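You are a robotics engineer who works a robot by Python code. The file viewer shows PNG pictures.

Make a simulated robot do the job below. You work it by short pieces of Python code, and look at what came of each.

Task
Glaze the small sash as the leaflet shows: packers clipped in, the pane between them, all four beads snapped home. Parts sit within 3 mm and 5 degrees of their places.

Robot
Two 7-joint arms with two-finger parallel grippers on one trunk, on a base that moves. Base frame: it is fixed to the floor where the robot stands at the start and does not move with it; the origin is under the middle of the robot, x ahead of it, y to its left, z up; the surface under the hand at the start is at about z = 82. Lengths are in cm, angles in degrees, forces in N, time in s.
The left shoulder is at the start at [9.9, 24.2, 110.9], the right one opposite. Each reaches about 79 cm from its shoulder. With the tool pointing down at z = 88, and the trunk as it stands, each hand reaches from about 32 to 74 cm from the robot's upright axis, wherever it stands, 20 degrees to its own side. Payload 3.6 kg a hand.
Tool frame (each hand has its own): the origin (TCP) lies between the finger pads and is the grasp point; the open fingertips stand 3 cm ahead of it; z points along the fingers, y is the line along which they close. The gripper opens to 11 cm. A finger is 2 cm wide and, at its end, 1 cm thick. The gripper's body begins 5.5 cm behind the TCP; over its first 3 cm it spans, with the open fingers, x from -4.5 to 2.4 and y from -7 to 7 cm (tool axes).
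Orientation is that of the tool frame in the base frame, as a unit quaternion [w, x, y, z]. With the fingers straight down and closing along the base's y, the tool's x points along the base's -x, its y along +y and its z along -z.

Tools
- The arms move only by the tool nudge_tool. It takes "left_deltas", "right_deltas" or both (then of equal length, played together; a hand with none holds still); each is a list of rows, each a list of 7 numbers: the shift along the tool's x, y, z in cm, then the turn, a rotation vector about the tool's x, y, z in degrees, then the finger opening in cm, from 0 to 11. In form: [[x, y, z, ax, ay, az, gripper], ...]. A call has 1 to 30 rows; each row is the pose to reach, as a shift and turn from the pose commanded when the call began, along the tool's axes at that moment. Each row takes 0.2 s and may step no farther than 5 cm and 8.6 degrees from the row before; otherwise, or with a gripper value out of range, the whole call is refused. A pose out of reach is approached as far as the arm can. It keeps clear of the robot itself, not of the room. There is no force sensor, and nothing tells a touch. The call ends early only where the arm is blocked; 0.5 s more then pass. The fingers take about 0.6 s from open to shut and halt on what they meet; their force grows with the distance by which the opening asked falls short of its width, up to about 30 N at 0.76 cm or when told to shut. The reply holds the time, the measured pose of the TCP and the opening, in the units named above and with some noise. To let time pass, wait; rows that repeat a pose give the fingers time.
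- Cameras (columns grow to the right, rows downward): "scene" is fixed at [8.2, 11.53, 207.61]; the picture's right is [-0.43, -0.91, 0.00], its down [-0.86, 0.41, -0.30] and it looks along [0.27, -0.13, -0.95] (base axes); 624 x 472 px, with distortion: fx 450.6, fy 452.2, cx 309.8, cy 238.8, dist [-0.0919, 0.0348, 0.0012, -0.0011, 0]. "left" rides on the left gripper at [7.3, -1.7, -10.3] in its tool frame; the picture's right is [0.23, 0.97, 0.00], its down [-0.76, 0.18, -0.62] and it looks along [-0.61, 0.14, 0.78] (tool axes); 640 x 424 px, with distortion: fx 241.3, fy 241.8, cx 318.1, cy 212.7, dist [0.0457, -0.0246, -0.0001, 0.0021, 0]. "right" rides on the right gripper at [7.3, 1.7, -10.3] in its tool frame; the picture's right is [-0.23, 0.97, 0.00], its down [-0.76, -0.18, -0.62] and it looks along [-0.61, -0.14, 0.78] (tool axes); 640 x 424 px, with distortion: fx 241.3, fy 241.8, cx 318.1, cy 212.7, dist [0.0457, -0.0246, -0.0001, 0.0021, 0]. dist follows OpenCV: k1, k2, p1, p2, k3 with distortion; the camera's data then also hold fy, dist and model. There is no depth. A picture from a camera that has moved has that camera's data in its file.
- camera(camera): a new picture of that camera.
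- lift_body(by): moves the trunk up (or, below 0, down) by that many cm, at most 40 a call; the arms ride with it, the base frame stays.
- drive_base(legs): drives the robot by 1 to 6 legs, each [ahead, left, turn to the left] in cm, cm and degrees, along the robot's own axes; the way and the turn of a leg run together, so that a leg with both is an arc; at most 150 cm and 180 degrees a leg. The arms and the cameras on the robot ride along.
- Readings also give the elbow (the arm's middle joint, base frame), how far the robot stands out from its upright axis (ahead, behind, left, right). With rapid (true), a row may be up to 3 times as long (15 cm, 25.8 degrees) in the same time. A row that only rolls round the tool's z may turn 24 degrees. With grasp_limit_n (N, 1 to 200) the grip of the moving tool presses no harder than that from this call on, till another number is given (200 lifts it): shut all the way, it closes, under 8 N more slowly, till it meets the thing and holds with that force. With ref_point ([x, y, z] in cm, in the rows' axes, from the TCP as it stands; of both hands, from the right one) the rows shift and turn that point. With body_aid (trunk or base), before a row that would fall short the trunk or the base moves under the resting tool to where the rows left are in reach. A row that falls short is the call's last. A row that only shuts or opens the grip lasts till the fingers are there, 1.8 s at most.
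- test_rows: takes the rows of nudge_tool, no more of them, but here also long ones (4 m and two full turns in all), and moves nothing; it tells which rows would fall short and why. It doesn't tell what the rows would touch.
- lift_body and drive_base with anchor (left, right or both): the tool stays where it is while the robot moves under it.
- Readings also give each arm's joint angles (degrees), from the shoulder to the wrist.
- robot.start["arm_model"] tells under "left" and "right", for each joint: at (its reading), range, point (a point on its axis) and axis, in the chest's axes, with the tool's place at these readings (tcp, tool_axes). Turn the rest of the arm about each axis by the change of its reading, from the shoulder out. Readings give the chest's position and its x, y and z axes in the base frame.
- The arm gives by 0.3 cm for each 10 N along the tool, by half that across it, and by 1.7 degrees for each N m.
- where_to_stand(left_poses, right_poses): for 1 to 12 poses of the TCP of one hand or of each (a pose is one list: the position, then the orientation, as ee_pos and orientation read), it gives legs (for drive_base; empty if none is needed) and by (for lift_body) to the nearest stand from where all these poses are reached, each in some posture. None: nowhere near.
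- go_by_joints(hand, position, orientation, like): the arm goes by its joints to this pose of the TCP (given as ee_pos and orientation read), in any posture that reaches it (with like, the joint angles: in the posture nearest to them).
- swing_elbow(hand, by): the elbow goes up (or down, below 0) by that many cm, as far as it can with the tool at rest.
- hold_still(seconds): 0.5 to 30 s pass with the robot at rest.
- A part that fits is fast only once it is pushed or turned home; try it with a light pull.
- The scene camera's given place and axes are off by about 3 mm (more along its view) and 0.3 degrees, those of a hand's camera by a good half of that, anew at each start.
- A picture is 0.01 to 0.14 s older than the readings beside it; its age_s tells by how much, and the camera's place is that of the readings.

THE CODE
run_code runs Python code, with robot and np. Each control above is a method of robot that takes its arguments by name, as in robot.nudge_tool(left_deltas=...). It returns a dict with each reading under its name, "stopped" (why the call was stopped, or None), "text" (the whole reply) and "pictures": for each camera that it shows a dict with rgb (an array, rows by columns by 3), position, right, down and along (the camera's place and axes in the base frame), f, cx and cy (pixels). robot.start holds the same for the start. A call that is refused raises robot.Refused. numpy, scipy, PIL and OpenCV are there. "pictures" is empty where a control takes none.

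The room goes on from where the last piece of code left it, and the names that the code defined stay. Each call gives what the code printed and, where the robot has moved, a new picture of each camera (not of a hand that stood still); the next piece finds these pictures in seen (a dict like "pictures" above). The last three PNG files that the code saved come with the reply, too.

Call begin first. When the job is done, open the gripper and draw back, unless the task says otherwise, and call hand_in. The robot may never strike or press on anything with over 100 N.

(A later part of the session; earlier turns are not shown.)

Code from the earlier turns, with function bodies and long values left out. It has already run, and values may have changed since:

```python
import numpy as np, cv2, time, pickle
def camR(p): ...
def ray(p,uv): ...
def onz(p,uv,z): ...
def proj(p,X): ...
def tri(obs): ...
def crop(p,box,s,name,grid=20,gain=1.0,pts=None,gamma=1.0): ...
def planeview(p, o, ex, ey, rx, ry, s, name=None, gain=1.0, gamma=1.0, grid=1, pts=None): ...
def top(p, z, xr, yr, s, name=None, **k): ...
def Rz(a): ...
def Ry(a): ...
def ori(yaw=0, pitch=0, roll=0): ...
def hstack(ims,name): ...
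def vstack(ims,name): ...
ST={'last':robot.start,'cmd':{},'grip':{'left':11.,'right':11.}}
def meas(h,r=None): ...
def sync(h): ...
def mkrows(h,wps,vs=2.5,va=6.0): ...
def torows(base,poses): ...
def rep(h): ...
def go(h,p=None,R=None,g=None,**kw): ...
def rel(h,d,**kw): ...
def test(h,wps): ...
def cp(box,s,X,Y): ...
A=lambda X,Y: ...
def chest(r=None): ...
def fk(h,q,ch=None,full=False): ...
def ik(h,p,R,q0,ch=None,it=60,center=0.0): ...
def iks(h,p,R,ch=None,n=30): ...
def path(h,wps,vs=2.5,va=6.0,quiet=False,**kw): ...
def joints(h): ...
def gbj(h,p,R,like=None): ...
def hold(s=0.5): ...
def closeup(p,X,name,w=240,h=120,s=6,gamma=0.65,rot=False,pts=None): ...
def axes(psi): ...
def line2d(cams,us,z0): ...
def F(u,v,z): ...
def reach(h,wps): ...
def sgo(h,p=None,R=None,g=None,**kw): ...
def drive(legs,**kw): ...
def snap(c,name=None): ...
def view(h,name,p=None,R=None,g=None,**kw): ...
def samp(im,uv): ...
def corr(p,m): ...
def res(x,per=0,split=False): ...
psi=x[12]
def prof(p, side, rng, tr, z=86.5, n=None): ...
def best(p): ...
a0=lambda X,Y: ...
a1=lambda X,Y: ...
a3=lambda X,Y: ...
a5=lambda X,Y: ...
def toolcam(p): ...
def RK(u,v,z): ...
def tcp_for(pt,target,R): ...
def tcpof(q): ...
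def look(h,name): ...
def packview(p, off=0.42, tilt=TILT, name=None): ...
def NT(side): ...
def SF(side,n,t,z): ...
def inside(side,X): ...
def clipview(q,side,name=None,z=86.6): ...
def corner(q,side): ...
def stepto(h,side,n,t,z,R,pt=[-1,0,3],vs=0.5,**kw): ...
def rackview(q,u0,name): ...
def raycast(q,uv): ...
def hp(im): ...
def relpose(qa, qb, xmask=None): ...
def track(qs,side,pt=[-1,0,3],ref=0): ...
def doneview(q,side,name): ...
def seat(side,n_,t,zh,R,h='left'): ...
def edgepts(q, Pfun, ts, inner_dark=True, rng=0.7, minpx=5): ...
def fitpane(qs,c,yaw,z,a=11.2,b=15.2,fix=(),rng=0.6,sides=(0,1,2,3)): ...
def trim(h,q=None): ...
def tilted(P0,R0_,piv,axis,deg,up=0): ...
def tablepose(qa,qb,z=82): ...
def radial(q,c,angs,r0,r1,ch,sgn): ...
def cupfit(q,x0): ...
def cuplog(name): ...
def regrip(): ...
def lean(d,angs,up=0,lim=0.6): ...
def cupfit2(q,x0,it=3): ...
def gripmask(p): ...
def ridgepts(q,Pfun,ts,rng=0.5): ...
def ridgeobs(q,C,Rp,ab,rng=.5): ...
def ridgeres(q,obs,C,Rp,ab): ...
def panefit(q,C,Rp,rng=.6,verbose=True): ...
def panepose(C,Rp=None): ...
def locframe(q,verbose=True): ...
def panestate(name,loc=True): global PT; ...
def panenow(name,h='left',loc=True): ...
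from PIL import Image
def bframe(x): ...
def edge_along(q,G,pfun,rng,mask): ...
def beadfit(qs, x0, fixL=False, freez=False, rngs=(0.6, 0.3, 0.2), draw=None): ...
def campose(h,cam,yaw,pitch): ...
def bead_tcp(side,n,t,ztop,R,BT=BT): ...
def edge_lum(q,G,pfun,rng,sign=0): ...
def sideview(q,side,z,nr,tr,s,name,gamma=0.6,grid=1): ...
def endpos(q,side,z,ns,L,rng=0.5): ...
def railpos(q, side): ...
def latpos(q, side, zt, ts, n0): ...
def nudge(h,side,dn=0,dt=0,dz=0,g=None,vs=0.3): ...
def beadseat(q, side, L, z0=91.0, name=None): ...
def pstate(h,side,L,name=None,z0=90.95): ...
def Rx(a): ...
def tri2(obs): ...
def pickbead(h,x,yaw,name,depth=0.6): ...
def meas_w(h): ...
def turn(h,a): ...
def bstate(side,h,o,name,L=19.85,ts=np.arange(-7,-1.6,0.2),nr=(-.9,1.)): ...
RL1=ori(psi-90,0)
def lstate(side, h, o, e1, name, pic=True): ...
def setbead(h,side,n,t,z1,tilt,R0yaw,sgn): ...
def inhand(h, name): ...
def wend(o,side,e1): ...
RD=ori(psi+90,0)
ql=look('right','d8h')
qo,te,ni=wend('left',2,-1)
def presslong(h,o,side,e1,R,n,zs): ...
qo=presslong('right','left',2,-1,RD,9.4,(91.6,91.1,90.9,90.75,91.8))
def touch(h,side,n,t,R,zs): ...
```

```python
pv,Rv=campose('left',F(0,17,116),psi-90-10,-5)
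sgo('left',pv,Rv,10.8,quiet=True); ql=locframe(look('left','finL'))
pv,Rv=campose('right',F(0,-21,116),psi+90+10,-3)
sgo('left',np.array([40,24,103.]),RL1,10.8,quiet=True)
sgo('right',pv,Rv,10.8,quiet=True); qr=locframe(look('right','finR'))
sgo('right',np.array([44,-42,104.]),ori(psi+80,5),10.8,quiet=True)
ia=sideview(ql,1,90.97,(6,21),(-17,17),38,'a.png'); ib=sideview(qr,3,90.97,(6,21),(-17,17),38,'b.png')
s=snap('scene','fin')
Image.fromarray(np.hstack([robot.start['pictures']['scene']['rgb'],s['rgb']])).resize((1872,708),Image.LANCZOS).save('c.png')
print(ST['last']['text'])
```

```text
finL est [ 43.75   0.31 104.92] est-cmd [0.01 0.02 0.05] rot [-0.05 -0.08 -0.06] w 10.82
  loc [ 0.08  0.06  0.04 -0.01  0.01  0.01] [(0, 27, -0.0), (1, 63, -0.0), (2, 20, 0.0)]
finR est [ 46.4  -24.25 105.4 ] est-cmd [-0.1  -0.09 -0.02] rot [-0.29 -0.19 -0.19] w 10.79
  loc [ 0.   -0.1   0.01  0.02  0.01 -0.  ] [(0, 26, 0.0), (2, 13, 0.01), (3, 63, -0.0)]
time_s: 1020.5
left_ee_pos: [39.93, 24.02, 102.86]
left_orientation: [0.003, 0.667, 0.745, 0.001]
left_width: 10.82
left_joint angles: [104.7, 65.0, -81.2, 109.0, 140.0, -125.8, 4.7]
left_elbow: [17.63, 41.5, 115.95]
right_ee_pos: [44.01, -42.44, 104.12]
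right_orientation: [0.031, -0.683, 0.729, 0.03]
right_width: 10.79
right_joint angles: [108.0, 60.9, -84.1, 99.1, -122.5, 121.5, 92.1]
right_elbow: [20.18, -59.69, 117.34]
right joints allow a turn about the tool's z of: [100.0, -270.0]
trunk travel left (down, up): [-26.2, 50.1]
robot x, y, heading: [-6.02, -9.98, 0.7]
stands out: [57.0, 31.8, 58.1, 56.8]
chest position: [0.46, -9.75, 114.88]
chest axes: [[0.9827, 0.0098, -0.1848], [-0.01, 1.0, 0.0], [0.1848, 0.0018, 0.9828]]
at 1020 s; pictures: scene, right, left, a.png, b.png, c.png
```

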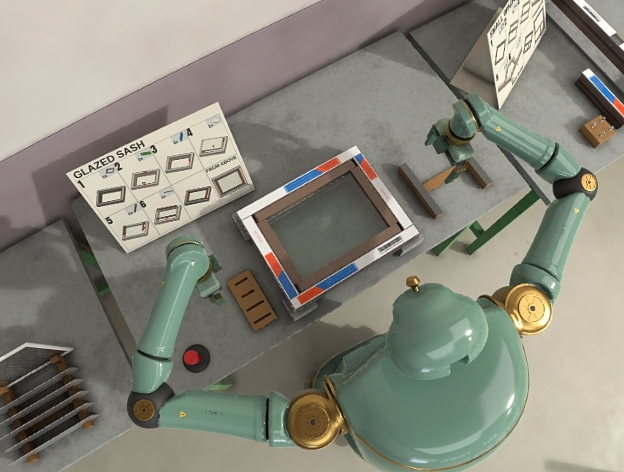

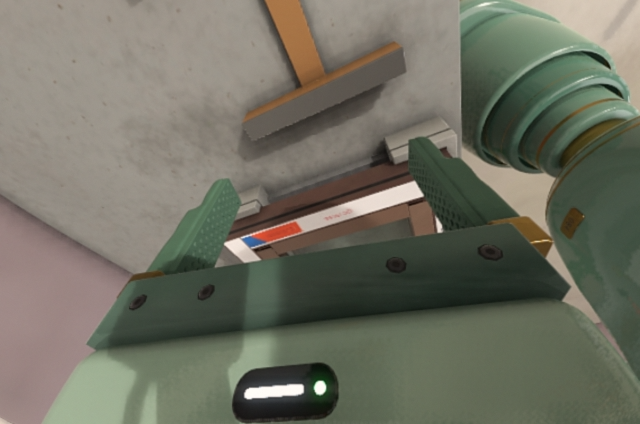

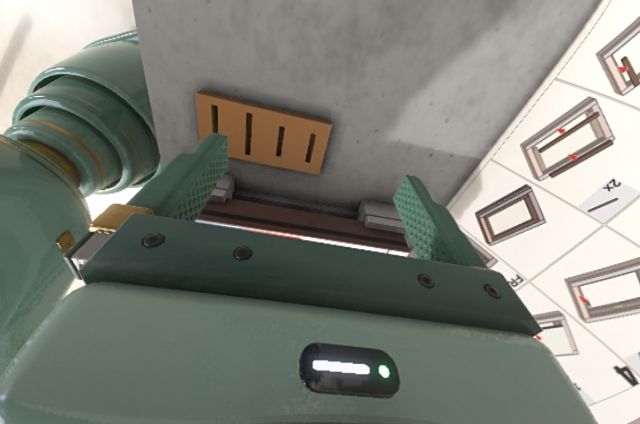

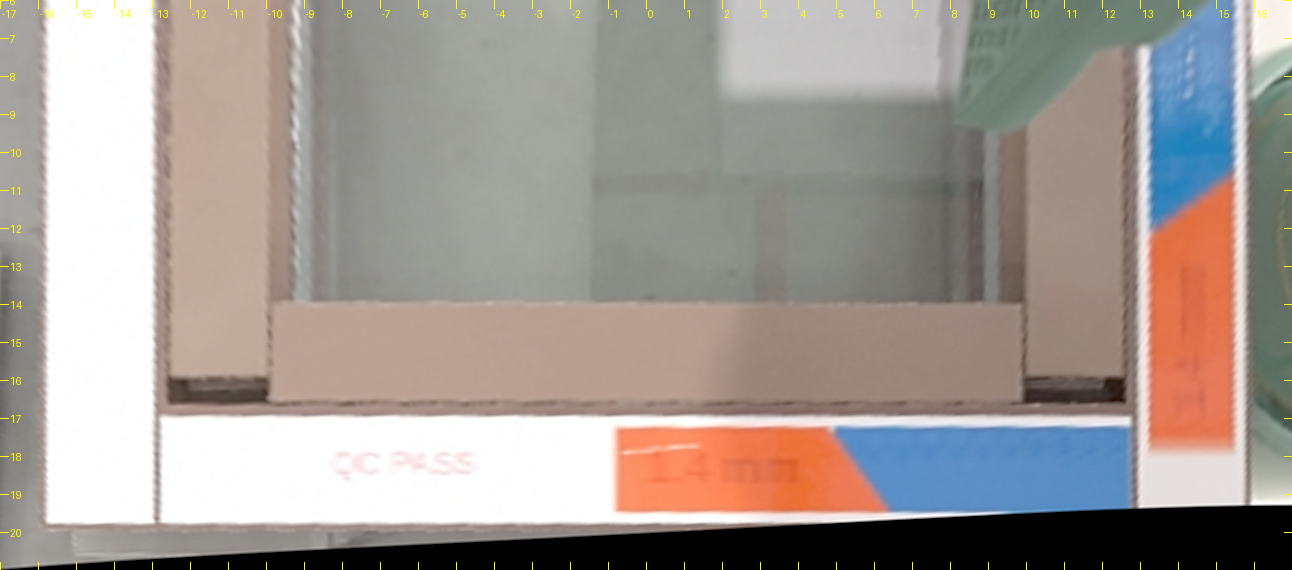

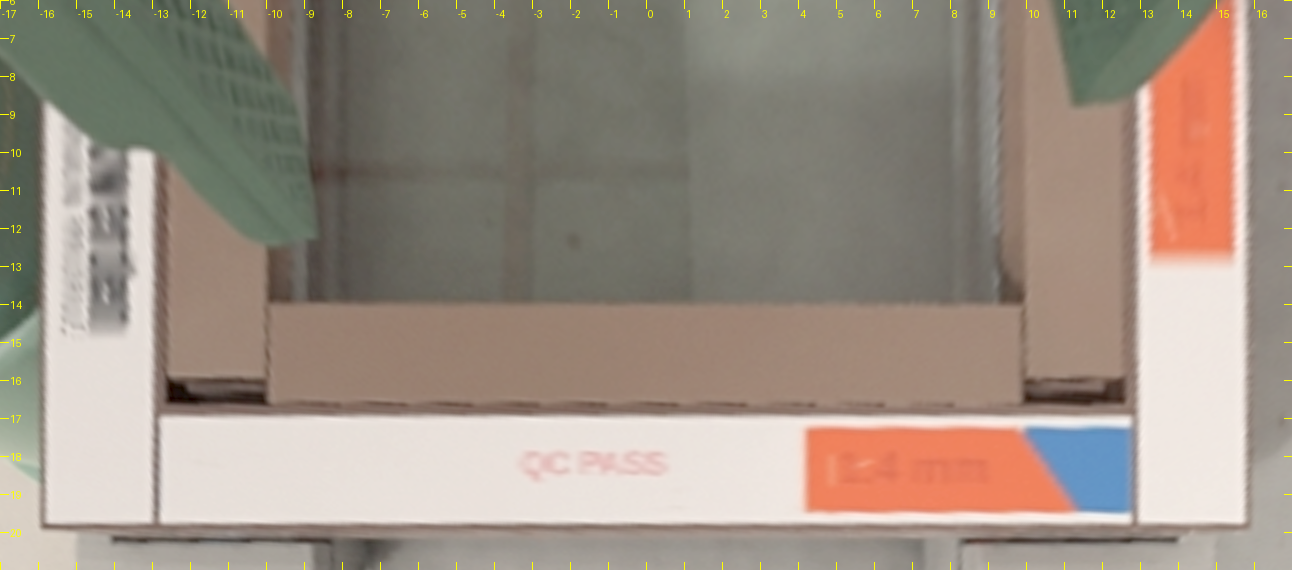

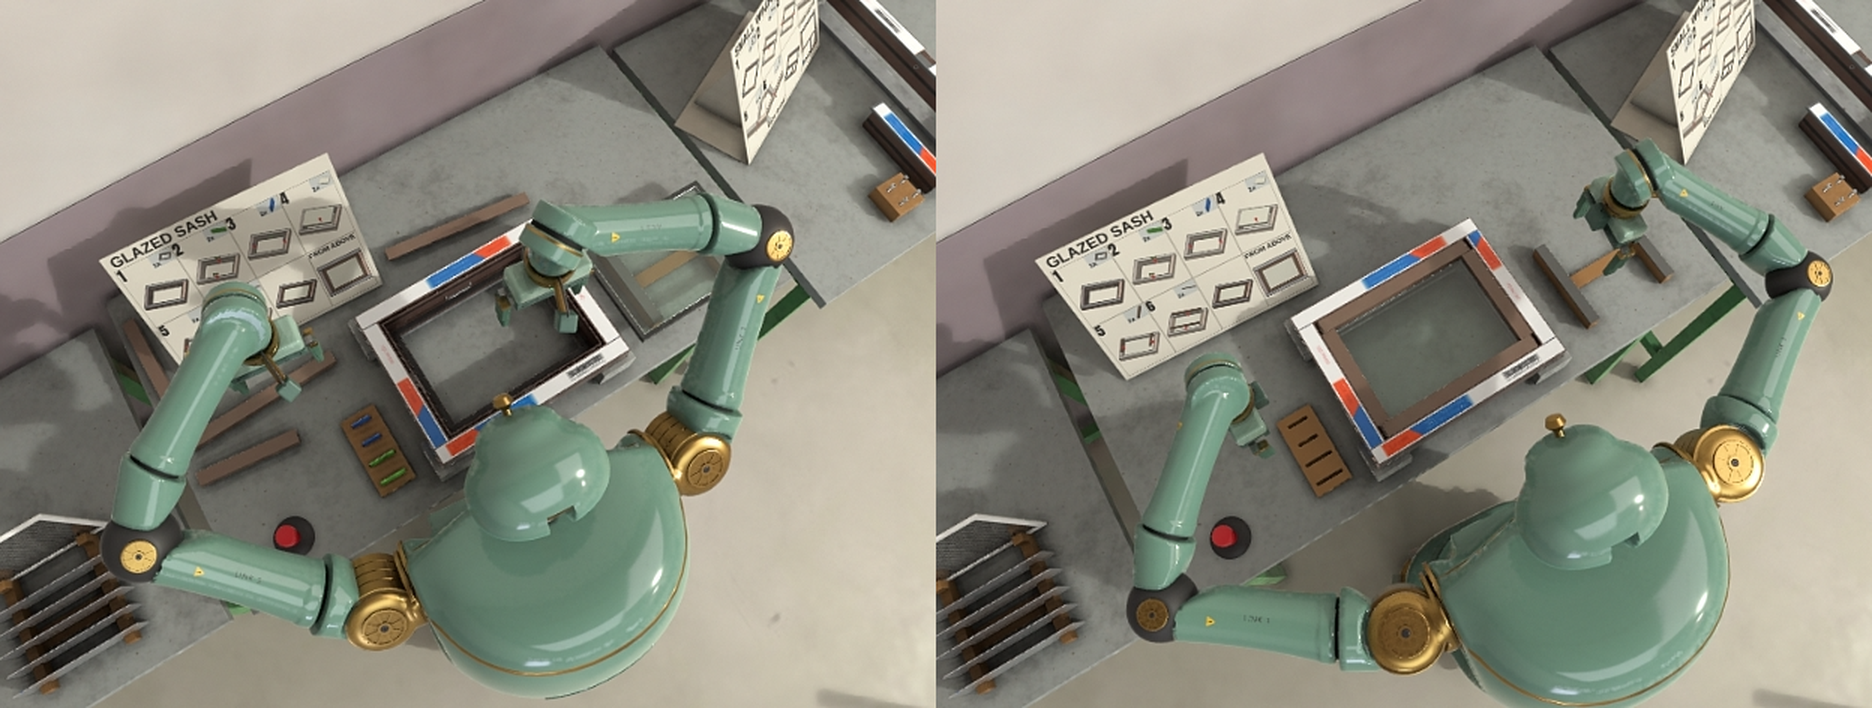

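Request:
hand_in()

```text
Handed in.
```

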